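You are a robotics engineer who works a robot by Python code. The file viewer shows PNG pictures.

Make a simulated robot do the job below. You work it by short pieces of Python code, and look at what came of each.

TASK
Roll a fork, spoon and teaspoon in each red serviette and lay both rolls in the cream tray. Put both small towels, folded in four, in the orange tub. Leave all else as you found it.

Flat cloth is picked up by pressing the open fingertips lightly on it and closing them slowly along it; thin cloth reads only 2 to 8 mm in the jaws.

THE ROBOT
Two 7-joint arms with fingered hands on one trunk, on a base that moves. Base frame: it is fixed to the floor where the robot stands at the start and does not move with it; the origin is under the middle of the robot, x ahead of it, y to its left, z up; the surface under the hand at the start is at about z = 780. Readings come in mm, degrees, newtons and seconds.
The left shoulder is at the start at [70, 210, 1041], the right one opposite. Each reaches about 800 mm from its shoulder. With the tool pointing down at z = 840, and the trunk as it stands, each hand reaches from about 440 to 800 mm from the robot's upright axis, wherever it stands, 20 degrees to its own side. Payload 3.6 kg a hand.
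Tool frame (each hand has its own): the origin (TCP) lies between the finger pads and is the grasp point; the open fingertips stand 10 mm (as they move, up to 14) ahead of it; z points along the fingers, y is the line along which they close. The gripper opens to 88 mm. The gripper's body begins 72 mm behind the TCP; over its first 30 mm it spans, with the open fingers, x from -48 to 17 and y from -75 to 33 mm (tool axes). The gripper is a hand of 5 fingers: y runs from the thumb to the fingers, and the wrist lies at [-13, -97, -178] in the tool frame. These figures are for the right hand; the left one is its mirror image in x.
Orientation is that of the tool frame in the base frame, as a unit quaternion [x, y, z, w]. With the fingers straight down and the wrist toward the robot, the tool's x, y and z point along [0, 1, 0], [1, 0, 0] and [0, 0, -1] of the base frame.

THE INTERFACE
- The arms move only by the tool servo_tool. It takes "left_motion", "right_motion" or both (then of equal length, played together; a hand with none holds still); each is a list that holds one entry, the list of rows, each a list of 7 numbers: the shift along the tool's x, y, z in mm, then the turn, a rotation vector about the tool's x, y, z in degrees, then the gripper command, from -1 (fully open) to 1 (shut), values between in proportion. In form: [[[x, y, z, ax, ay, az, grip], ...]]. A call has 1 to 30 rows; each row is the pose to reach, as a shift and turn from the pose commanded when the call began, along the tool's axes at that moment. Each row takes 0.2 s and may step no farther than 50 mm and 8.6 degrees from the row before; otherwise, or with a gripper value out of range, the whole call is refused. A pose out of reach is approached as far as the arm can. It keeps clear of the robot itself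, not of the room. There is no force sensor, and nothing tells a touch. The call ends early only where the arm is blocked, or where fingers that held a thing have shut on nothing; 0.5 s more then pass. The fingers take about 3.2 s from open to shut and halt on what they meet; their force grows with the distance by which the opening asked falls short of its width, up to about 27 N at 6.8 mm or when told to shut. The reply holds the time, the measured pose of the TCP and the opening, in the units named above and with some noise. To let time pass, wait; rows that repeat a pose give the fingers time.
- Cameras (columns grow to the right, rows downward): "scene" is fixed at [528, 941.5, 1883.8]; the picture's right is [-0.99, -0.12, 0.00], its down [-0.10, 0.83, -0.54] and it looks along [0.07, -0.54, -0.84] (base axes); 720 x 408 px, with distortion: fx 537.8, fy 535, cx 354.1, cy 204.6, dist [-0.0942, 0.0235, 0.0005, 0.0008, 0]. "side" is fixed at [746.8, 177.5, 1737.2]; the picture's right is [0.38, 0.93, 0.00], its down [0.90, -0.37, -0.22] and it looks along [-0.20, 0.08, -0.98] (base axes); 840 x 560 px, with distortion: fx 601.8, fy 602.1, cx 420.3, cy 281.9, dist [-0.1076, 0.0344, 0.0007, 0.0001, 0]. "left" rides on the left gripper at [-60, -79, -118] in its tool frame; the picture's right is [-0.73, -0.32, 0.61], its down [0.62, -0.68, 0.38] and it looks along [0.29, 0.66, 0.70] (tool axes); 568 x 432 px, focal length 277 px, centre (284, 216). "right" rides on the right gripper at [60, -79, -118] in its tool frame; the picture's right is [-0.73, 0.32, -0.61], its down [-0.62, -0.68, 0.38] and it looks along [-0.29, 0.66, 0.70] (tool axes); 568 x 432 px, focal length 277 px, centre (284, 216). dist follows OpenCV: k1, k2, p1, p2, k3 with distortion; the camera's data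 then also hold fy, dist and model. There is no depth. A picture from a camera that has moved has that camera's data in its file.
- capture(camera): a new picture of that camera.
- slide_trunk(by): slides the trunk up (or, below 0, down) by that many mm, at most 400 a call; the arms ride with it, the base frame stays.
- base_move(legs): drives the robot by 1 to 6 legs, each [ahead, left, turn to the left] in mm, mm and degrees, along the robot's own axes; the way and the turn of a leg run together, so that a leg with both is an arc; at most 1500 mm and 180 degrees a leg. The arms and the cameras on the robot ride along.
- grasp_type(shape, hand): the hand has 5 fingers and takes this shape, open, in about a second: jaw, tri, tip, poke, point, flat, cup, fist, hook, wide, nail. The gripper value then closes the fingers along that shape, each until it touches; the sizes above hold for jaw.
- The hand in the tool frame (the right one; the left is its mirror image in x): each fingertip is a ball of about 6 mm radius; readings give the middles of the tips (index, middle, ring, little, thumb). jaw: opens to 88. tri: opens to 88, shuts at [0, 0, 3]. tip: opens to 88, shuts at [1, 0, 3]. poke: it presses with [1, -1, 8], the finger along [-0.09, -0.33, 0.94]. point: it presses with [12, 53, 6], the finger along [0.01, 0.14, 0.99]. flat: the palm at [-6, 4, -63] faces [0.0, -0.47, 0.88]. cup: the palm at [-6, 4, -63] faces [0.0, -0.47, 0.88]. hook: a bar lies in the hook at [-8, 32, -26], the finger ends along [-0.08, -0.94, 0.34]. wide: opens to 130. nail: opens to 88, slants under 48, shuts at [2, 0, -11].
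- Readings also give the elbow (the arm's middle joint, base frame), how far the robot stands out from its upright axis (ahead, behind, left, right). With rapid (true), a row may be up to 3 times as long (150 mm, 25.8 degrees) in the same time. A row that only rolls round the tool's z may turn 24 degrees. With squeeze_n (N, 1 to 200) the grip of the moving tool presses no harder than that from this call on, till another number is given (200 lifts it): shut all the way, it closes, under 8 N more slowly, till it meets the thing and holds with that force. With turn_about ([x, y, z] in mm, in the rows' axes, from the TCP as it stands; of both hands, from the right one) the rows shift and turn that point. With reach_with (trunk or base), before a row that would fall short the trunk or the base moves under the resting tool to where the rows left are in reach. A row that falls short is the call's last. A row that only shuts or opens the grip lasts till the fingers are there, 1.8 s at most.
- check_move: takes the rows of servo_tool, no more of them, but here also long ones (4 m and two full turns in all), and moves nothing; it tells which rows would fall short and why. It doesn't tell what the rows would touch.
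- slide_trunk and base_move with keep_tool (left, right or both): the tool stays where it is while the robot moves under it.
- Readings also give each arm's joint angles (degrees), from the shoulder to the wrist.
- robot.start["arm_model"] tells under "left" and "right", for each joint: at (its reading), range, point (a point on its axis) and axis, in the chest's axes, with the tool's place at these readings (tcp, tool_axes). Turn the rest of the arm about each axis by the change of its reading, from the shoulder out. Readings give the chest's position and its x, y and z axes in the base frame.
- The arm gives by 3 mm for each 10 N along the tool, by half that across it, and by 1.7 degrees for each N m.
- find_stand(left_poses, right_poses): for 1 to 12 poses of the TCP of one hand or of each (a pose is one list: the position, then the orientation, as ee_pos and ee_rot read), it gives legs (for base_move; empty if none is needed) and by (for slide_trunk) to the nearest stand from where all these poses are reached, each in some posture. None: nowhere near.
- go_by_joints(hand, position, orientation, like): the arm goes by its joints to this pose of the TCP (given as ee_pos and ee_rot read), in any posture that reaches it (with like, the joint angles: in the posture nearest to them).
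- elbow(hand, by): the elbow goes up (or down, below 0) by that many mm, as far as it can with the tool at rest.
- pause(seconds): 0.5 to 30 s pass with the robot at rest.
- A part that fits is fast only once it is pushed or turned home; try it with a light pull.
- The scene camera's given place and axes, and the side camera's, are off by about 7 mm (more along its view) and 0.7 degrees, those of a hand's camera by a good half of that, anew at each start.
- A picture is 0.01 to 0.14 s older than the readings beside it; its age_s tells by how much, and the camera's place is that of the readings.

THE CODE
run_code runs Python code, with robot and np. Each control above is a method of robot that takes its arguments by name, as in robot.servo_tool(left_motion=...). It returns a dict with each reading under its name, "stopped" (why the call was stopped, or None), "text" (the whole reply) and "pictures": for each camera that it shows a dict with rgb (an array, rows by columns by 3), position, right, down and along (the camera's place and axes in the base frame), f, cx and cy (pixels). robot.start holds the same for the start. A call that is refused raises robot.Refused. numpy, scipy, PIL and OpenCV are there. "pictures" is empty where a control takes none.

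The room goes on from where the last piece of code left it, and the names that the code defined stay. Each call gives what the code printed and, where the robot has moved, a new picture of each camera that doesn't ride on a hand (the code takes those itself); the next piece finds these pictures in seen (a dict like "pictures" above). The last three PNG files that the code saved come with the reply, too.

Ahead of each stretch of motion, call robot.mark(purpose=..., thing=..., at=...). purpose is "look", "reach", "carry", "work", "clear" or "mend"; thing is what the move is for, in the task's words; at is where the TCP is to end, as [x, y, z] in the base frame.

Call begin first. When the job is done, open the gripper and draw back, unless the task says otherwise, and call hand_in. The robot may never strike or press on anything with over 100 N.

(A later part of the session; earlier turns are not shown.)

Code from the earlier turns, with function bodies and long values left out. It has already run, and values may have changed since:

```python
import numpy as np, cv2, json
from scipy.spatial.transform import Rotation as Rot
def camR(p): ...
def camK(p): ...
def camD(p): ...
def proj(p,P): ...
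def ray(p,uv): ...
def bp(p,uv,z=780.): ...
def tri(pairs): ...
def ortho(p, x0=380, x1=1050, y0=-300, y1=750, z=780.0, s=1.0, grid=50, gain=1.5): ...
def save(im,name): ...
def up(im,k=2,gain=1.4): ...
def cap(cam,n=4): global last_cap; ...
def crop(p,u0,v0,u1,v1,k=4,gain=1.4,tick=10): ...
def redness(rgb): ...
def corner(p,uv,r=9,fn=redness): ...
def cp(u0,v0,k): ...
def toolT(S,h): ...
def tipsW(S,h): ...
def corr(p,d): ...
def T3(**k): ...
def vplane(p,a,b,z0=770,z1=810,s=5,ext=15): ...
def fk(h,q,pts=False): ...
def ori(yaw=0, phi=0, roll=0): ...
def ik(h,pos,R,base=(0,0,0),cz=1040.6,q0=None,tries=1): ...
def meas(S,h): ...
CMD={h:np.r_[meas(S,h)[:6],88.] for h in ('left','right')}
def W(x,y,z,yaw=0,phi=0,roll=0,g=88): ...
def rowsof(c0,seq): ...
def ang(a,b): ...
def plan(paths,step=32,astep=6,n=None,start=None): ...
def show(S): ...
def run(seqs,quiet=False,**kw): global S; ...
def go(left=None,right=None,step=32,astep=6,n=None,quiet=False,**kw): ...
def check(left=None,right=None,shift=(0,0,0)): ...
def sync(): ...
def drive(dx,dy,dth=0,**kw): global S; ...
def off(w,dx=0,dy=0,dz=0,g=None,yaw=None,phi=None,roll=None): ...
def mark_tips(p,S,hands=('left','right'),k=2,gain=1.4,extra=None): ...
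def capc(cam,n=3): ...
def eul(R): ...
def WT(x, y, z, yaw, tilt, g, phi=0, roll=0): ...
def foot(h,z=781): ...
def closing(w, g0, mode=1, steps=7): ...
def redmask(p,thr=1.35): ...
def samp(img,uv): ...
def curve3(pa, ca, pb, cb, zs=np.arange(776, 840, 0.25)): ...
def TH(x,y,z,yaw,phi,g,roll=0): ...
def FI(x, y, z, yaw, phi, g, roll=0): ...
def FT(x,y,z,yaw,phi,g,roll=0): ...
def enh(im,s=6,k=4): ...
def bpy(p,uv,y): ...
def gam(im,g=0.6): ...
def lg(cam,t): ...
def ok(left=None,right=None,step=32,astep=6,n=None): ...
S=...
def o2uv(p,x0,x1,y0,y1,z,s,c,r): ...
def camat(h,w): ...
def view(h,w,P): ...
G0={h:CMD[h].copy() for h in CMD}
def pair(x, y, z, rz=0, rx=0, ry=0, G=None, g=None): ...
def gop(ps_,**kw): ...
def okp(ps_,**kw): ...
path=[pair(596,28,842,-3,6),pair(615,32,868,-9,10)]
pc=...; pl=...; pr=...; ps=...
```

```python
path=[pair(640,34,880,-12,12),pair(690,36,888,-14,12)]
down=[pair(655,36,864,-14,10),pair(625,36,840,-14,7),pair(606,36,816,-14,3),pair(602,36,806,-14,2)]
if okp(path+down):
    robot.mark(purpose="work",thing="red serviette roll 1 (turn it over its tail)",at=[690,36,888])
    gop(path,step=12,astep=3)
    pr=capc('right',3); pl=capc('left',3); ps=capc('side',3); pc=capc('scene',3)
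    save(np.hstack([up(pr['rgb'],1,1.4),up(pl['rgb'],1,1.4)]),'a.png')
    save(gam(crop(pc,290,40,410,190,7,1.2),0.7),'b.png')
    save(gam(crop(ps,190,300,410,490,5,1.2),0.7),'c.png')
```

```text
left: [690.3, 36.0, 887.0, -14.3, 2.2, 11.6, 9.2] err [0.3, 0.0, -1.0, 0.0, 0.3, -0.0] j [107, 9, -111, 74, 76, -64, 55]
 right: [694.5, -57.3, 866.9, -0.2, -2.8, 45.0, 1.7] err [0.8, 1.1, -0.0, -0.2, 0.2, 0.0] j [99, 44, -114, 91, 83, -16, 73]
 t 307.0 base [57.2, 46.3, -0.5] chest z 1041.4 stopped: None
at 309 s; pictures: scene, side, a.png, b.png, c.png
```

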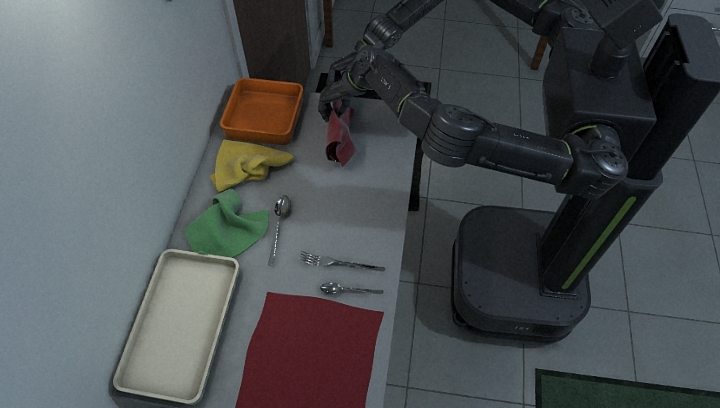

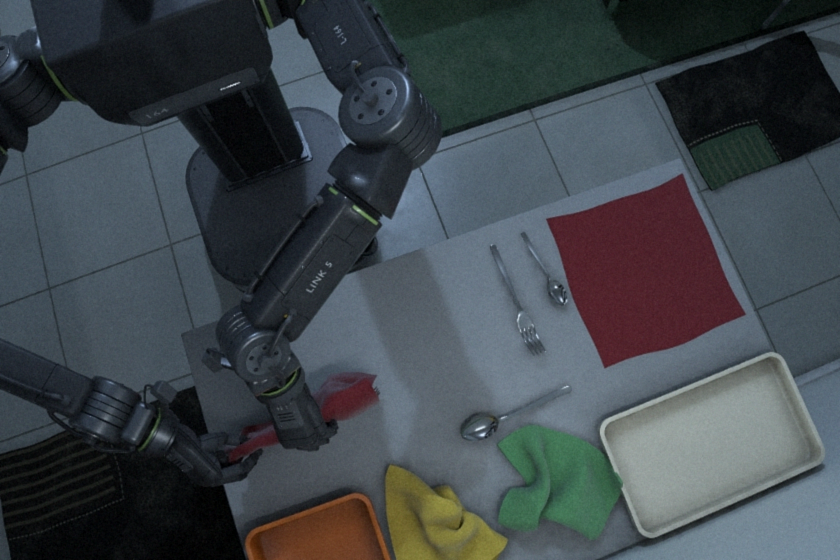

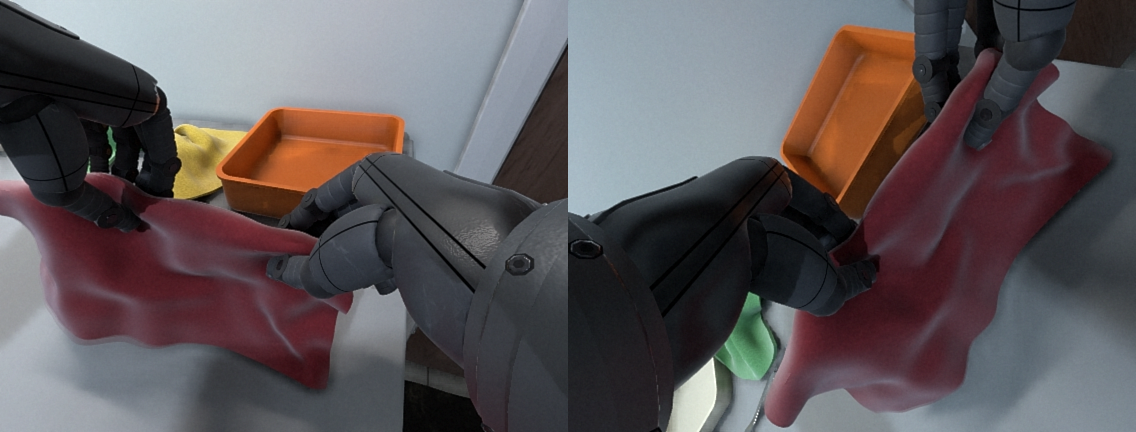

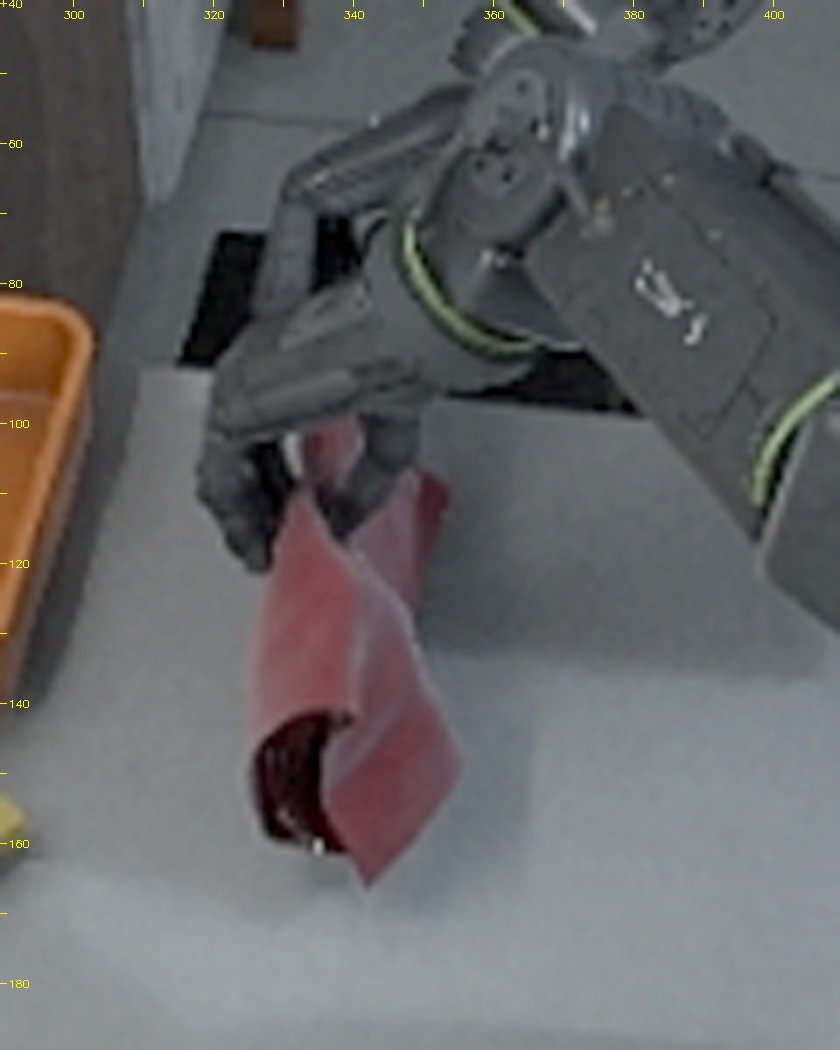

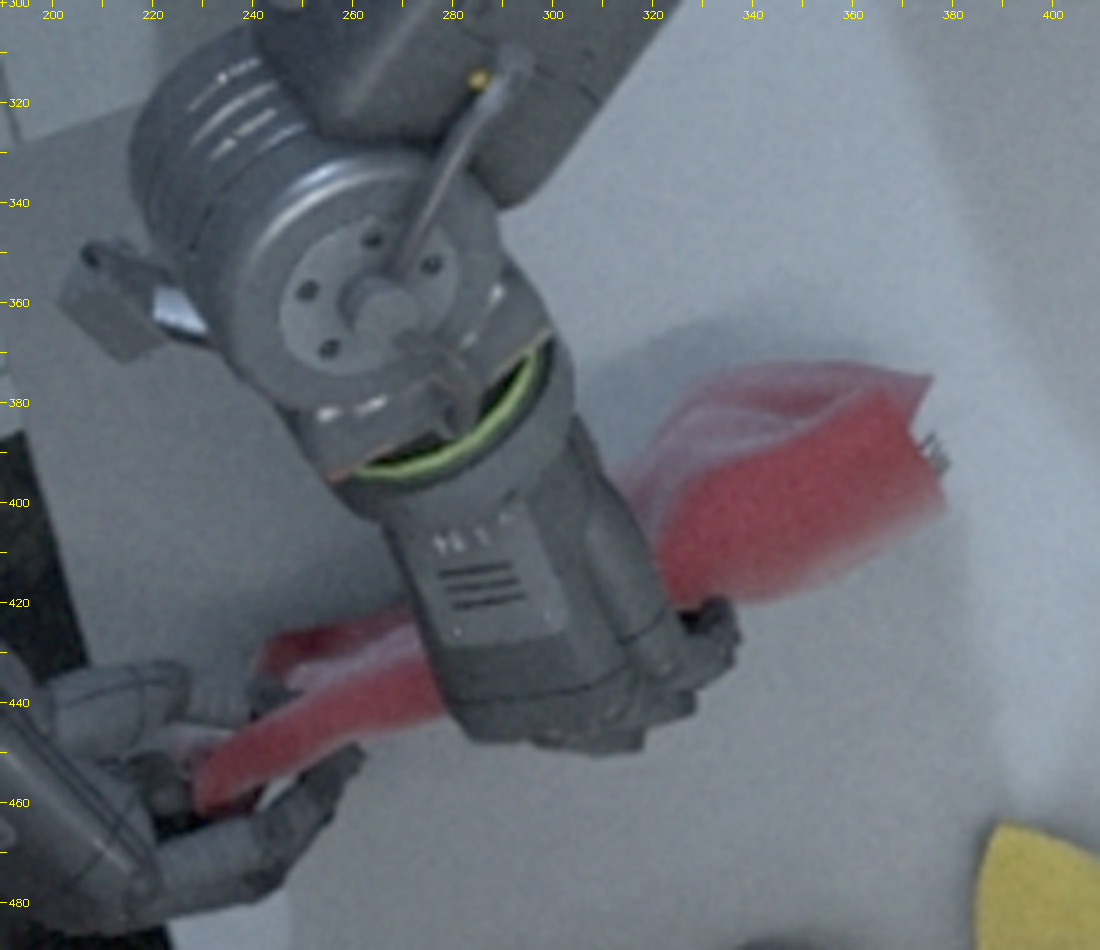

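```python
print('tines',tri([(ps,(377,390)),(pc,(335,160.3))]))
print('tail corner head',tri([(ps,(375.7,374.5)),(pc,(342,166))]))
print('tail handle',tri([(pr,(322,388)),(pl,(543,158))]))
print('tail mid',tri([(pr,(80,338)),(pl,(393,388))]))
save(gam(enh(up(pr['rgb'][130:432,0:420],3),8,1.5),0.7),'a.png')
save(gam(enh(up(pl['rgb'][0:432,170:568],2.5),8,1.5),0.7),'b.png')
```

```text
tines (array([683.85925796, 132.57972718, 827.70273585]), [np.float64(2.5120854683688547), np.float64(2.5120854683689138)])
tail corner head (array([663.1661412 , 139.46948259, 817.09632371]), [np.float64(0.03098636543073347), np.float64(0.03098636543083001)])
tail handle (array([660.96151543, -88.72969154, 777.1768375 ]), [np.float64(0.8549570319265197), np.float64(0.8549570319268099)])
tail mid (array([634.22273978,  75.11298752, 811.04872958]), [np.float64(1.835052453495785), np.float64(1.8350524534959995)])
at 309 s; pictures: a.png, b.png
```

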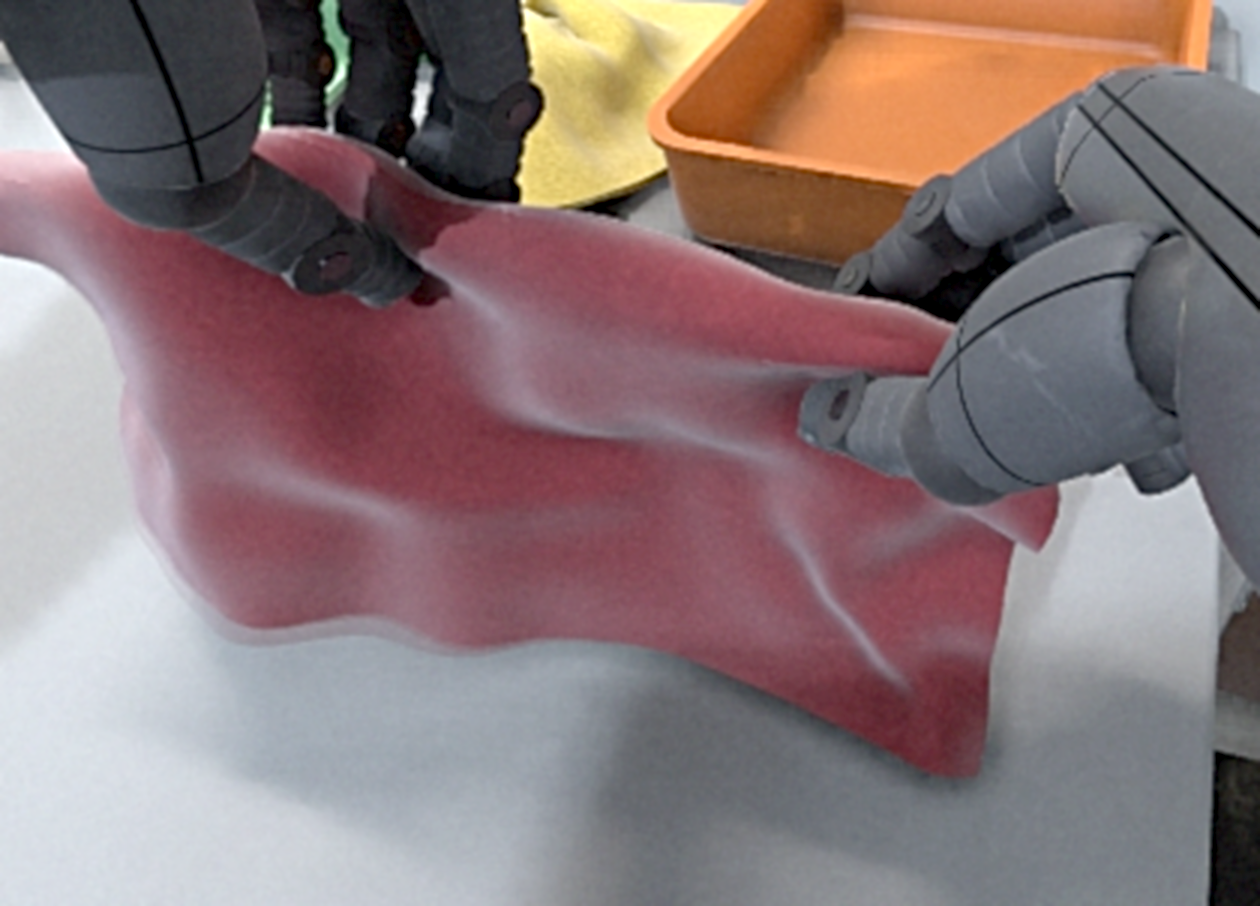

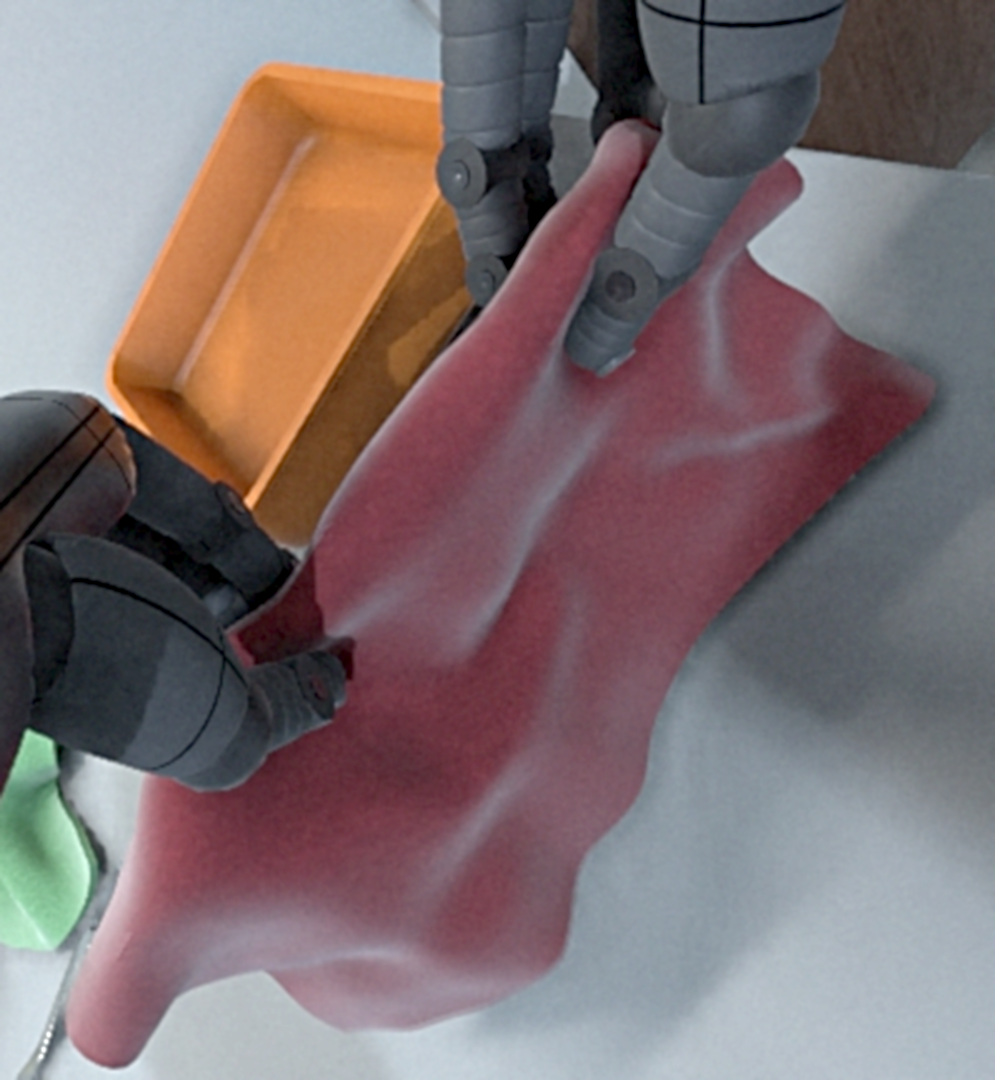

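```python
gop([pair(700,36,900,-14,9)],step=10,astep=3,quiet=True)
S=robot.pause(seconds=1.0); show(S)
pr=capc('right',2); pl=capc('left',2); ps=capc('side',3); pc=capc('scene',3)
save(np.hstack([gam(enh(up(pr['rgb'][130:432,0:420],2),8,1.0),0.7),gam(enh(up(pl['rgb'][0:432,170:568],1.4),8,1.0),0.7)[:604]]),'a.png')
save(gam(crop(pc,290,40,410,190,7,1.2),0.7),'b.png')
save(gam(crop(ps,190,300,410,490,5,1.2),0.7),'c.png')
```

```text
left: [699.9, 36.1, 898.8, -14.1, 1.3, 8.9, 9.2] err [-0.1, 0.1, -1.2, 0.1, 0.2, 0.2] j [108, 9, -111, 72, 78, -61, 53]
 right: [704.3, -58.1, 883.7, -0.5, -2.5, 42.2, 1.7] err [0.6, 1.3, -0.2, -0.5, 0.5, 0.2] j [101, 42, -113, 89, 87, -20, 68]
 t 311.2 base [57.2, 46.3, -0.5] chest z 1040.9 stopped: None
at 312 s; pictures: scene, side, a.png, b.png, c.png
```

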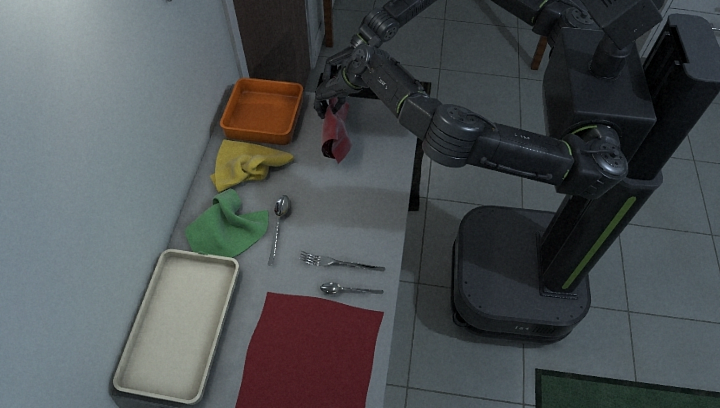

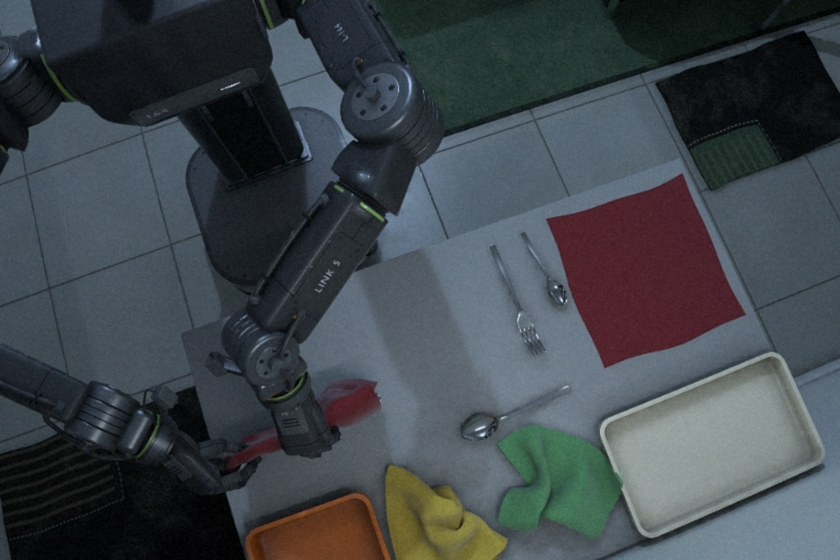

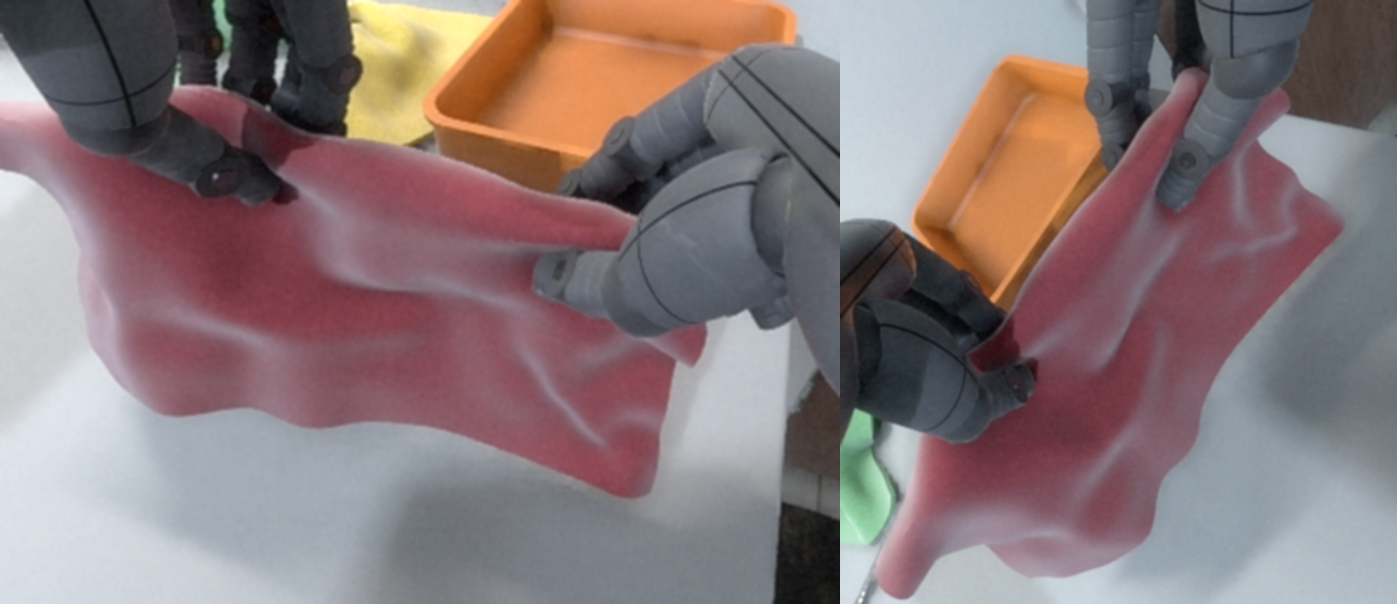

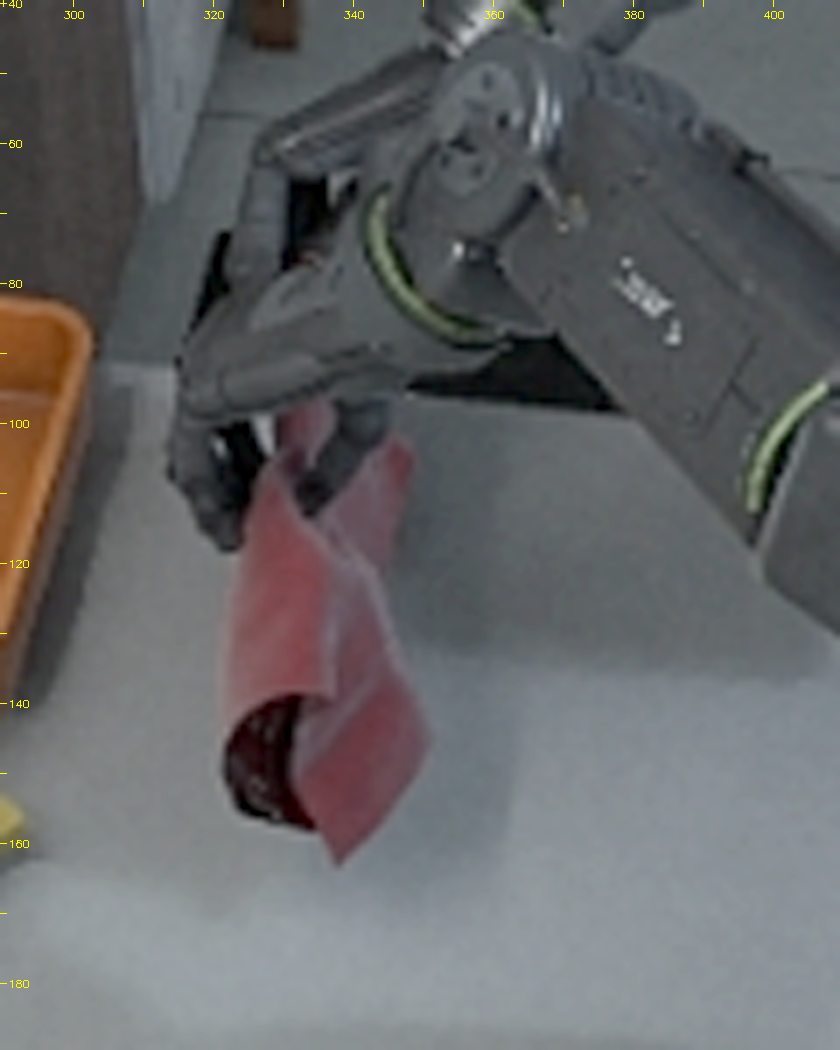

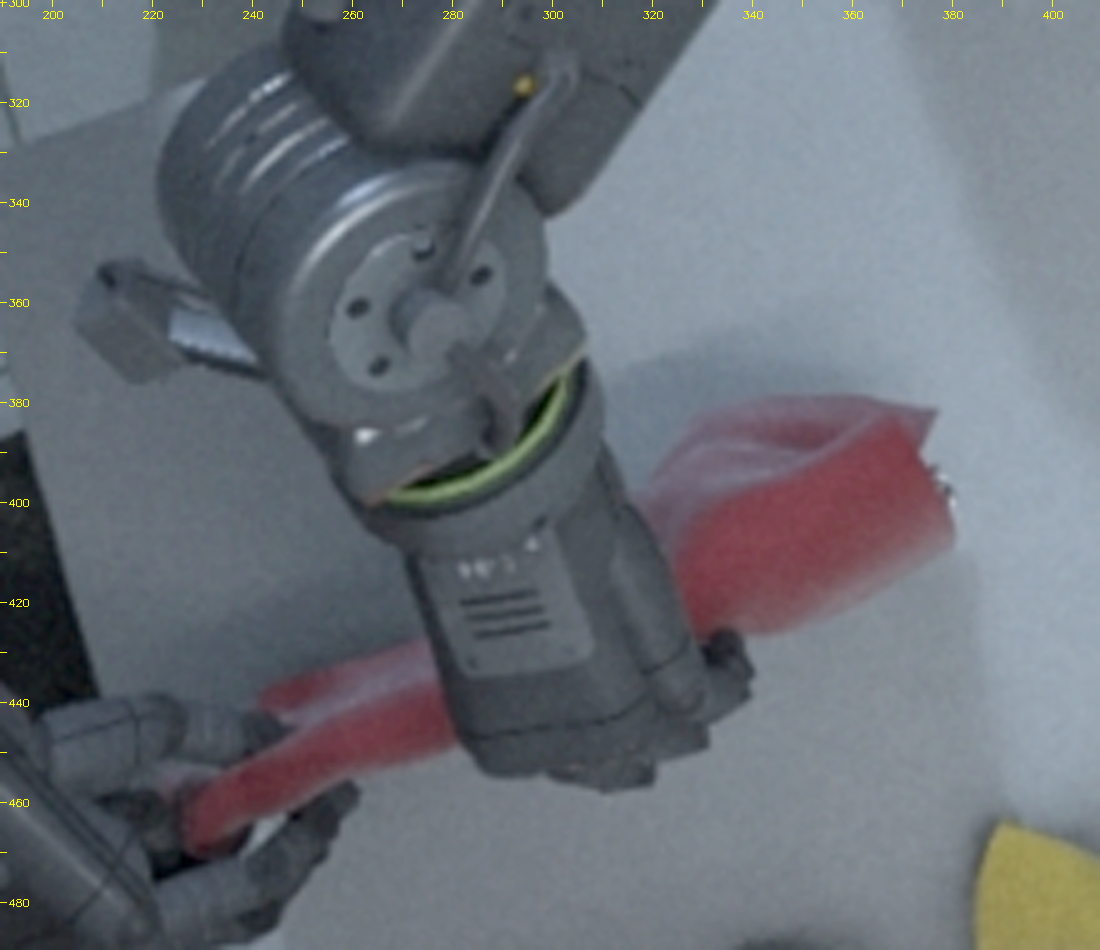

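```python
path=[pair(700,36,876,-14,8,-10),pair(682,36,857,-14,7,-20),pair(632,36,849,-14,6,-22)]
rest=[pair(612,36,828,-14,4,-18),pair(603,36,808,-14,2,-10)]
if okp(path+rest):
    robot.mark(purpose="work",thing="red serviette roll 1 (turn it over its tail)",at=[603,36,808])
    gop(path,step=11,astep=3.5)
    pr=capc('right',2); pl=capc('left',2); ps=capc('side',3); pc=capc('scene',3)
    save(np.hstack([gam(enh(up(pr['rgb'][130:432,0:420],2),8,1.0),0.7),gam(enh(up(pl['rgb'][0:432,170:568],1.4),8,1.0),0.7)[:604]]),'a.png')
    save(gam(crop(pc,310,60,430,200,7,1.2),0.7),'b.png')
    save(gam(crop(ps,180,280,400,470,5,1.2),0.7),'c.png')
```

```text
left: [631.3, 36.2, 849.0, -11.1, -20.9, 10.9, 9.2] err [-0.7, 0.2, 0.0, -0.2, 0.3, 0.3] j [106, 16, -119, 107, 34, -69, 97]
 right: [639.9, -59.0, 840.3, 16.6, -30.0, 35.6, 1.7] err [0.3, 1.1, 0.2, -0.3, 0.4, -0.1] j [64, 55, -81, 112, 11, -29, 104]
 t 315.1 base [57.2, 46.3, -0.5] chest z 1040.2 stopped: None
at 315 s; pictures: scene, side, a.png, b.png, c.png
```

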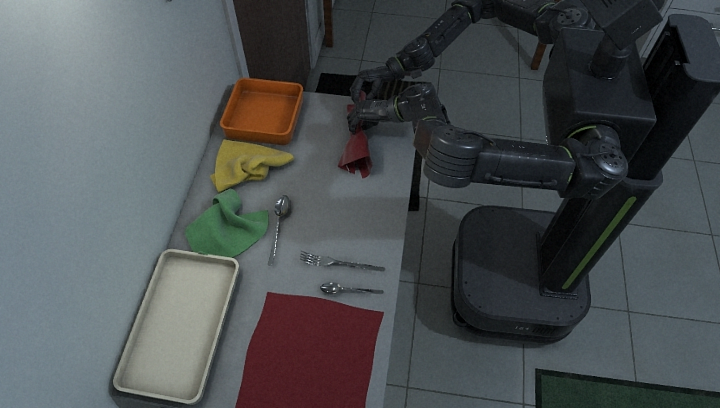

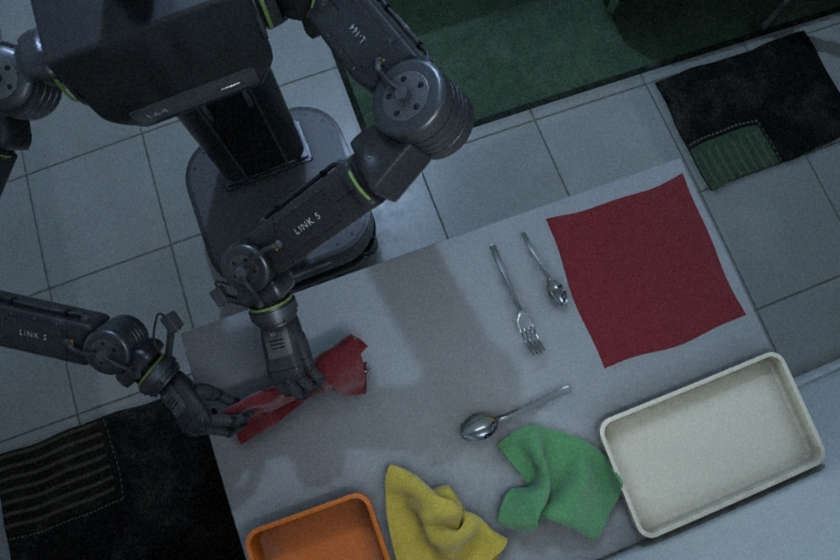

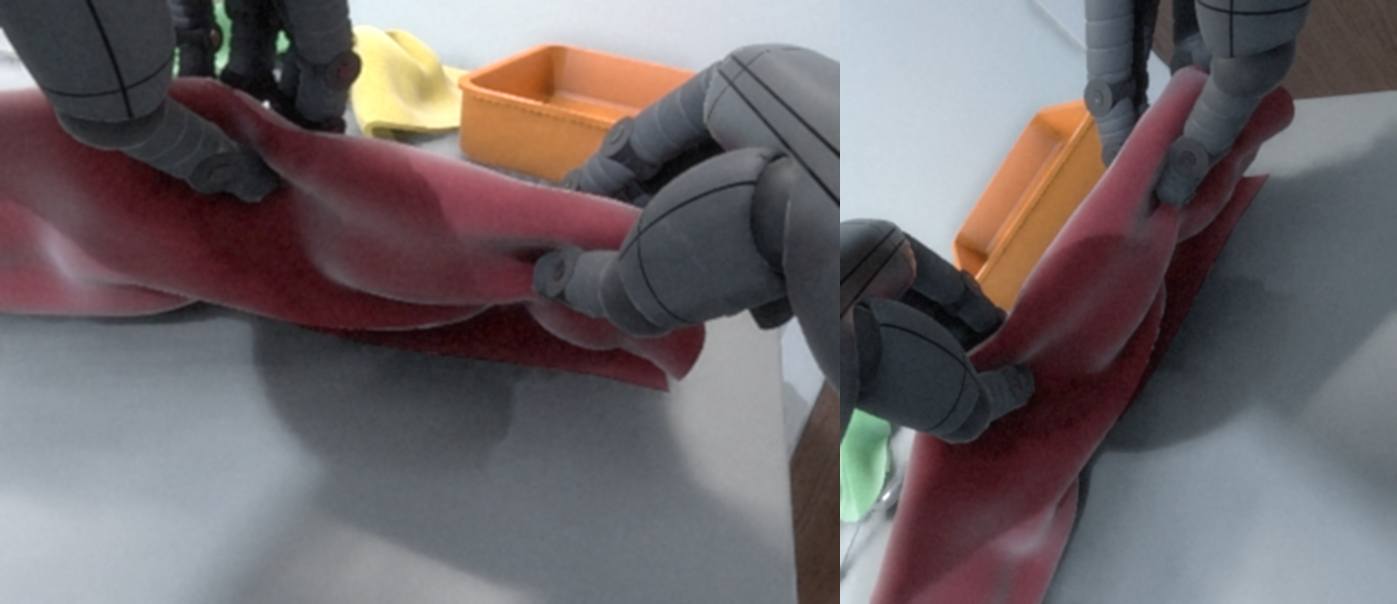

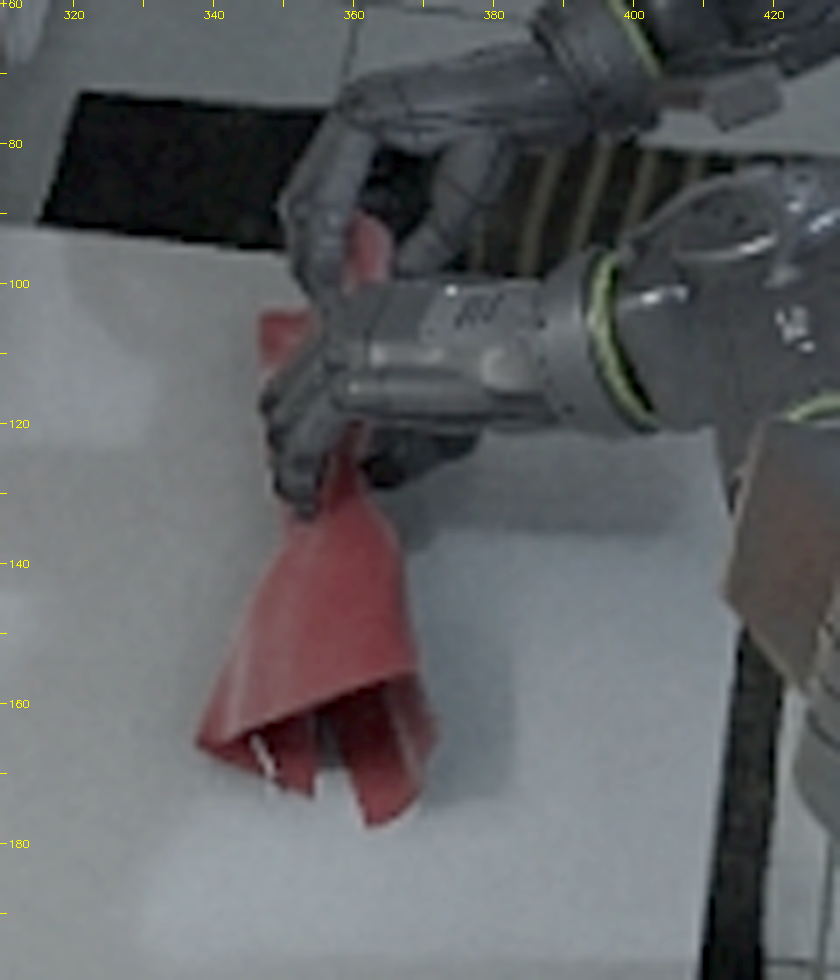

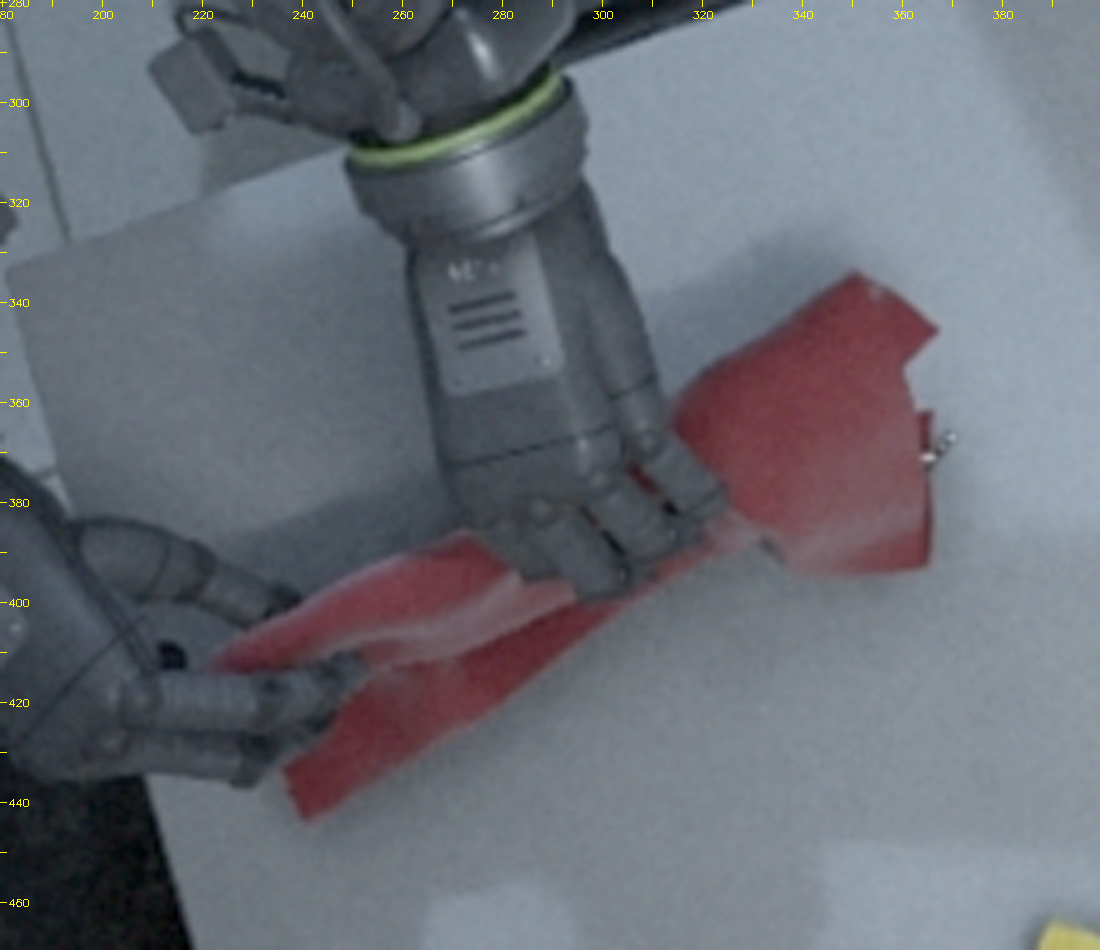

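```python
for uv in [(334,325),(260,312),(165,297),(100,281),(50,287),(0,286)]: print('r',uv,np.round(bp(pr,uv,781.5)[0]))
for uv in [(237,433),(241,443),(270,425),(300,404),(330,387),(365,392),(366,362),(367,345.5),(351,334),(369,367),(366,371)]: print('s',uv,np.round(bp(ps,uv,783)[0]))
for uv in [(337.5,165.5),(354.5,173.3),(354,163),(362,177.5),(358,163),(369,173),(348,171),(346.5,104.5),(349,131)]: print('c',uv,np.round(bp(pc,uv,782)[0]))
print(tri([(ps,(351,334)),(pc,(369,155))]))
save(gam(crop(pc,330,140,380,185,20,1.2,5),0.55),'a.png')
save(gam(up(pr['rgb'],2,1.2),0.7),'b.png')
save(gam(up(pl['rgb'],2,1.2),0.7),'c.png')
```

```text
r (334, 325) [667. -98. 782.]
r (260, 312) [657. -46. 782.]
r (165, 297) [642.  22. 782.]
r (100, 281) [637.  73. 782.]
r (50, 287) [619.  96. 782.]
r (0, 286) [607. 123. 782.]
s (237, 433) [664. -97. 783.]
s (241, 443) [681. -96. 783.]
s (270, 425) [671. -44. 783.]
s (300, 404) [658.  11. 783.]
s (330, 387) [651.  64. 783.]
s (365, 392) [679. 113. 783.]
s (366, 362) [636. 131. 783.]
s (367, 345.5) [612. 142. 783.]
s (351, 334) [585. 125. 783.]
s (369, 367) [645. 133. 783.]
s (366, 371) [649. 126. 783.]
c (337.5, 165.5) [679. 113. 782.]
c (354.5, 173.3) [633. 133. 782.]
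c (354, 163) [638. 100. 782.]
c (362, 177.5) [612. 144. 782.]
c (358, 163) [628.  99. 782.]
c (369, 173) [596. 128. 782.]
c (348, 171) [650. 127. 782.]
c (346.5, 104.5) [ 684. -104.  782.]
c (349, 131) [664.  -7. 782.]
(array([597.71677186, 128.89626287, 857.17487483]), [np.float64(0.2671374386567696), np.float64(0.26713743865656814)])
at 315 s; pictures: a.png, b.png, c.png
```

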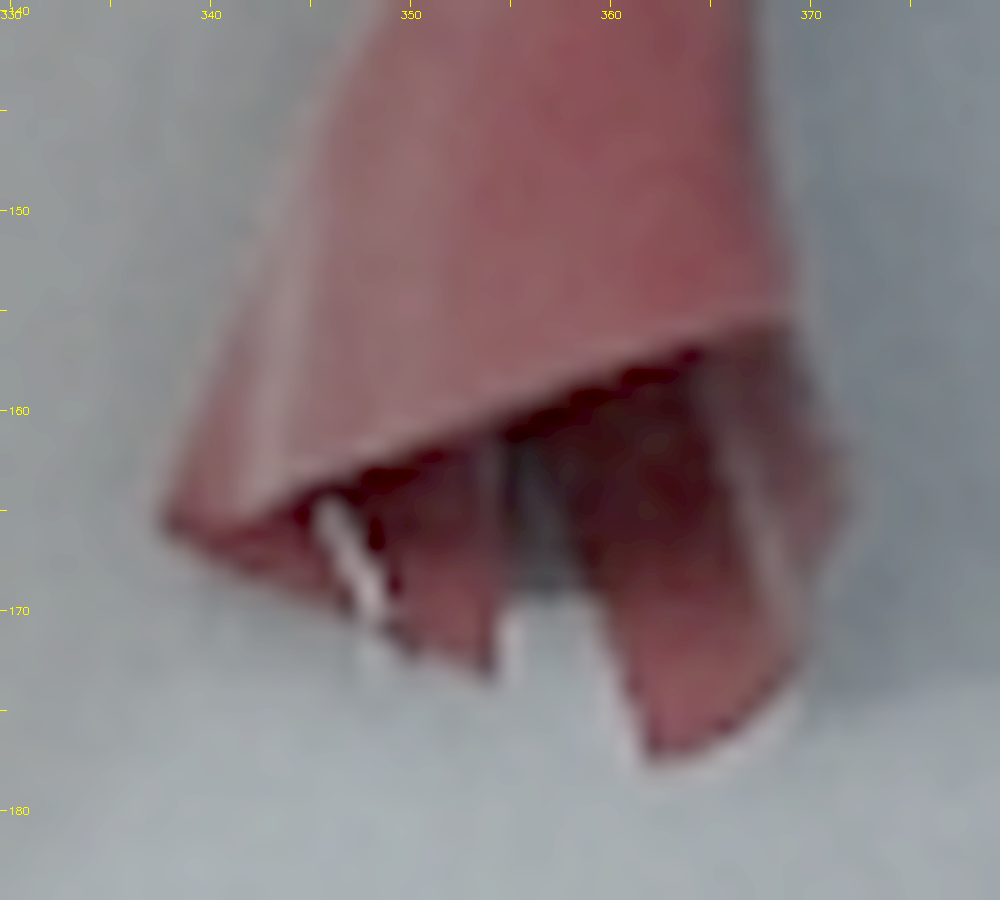

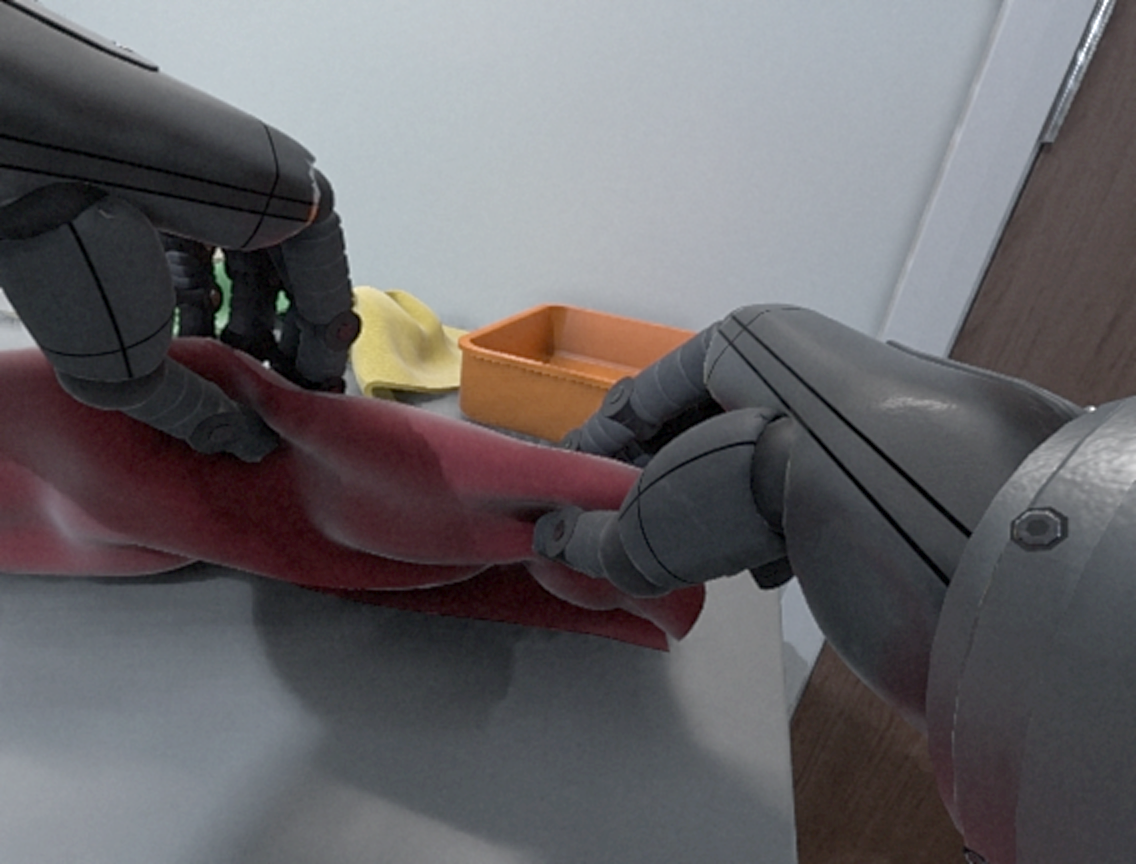

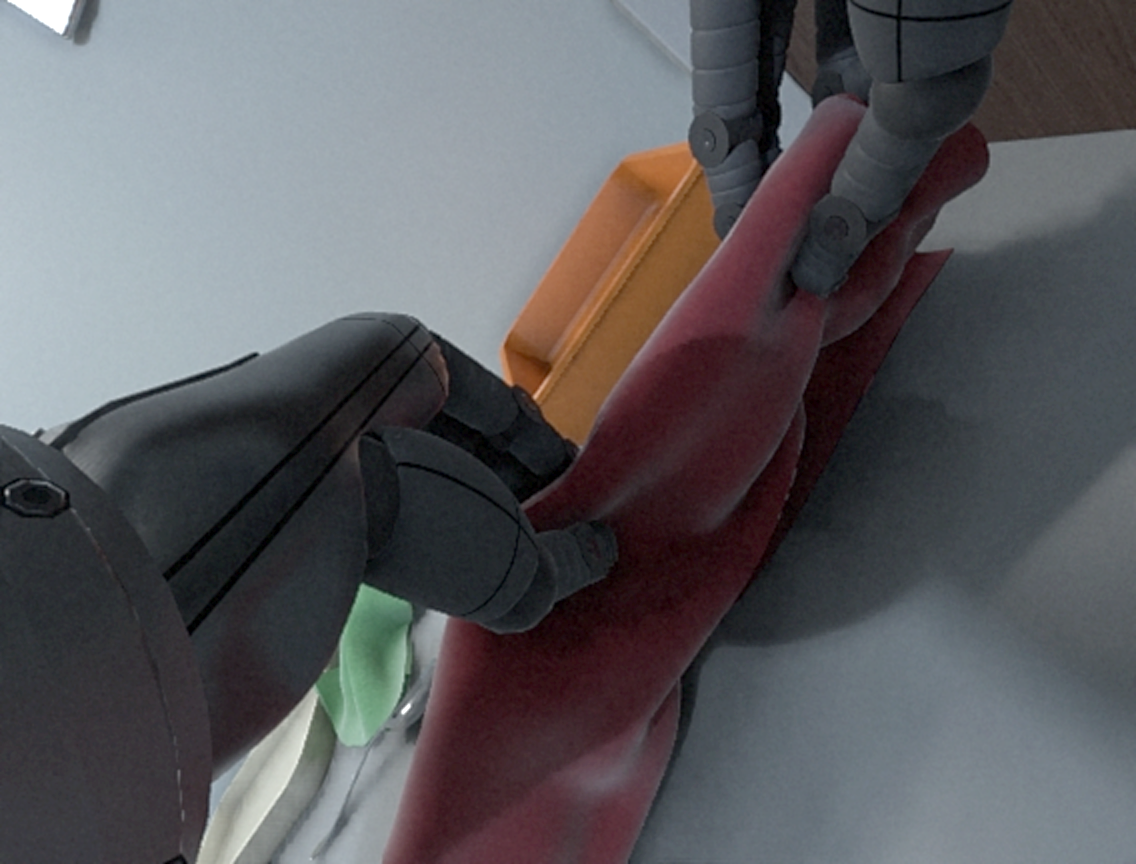

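```python
path=[pair(650,36,866,-14,9,-12),pair(640,34,888,-14,11,-3),pair(590,30,899,-14,10,3),pair(548,26,899,-14,10,8)]
rest=[pair(550,26,865,-14,8,12),pair(562,26,843,-14,6,12),pair(582,26,815,-14,3,6),pair(587,26,803,-14,1,0)]
if okp(path+rest):
    robot.mark(purpose="mend",thing="red serviette roll 1 (head end came loose)",at=[548,26,899])
    gop(path,step=13,astep=3.5)
    pr=capc('right',2); pl=capc('left',2); ps=capc('side',3); pc=capc('scene',3)
    save(np.hstack([gam(enh(up(pr['rgb'][130:432,0:420],2),8,1.0),0.7),gam(enh(up(pl['rgb'][0:432,170:568],1.4),8,1.0),0.7)[:604]]),'a.png')
    save(gam(crop(pc,340,60,460,200,7,1.2),0.7),'b.png')
    save(gam(crop(ps,150,230,370,420,5,1.2),0.7),'c.png')
```

```text
left: [547.7, 25.8, 898.5, -15.5, 9.5, 7.8, 9.2] err [-0.3, -0.2, -0.5, -0.1, 0.3, 0.2] j [117, 15, -111, 104, 83, -69, 74]
 right: [549.4, -67.6, 881.5, -7.6, 7.7, 42.6, 1.7] err [0.2, 1.5, 0.6, -0.2, -0.1, 0.1] j [97, 64, -103, 124, 65, -36, 92]
 t 318.9 base [57.2, 46.3, -0.5] chest z 1041.3 stopped: None
at 320 s; pictures: scene, side, a.png, b.png, c.png
```

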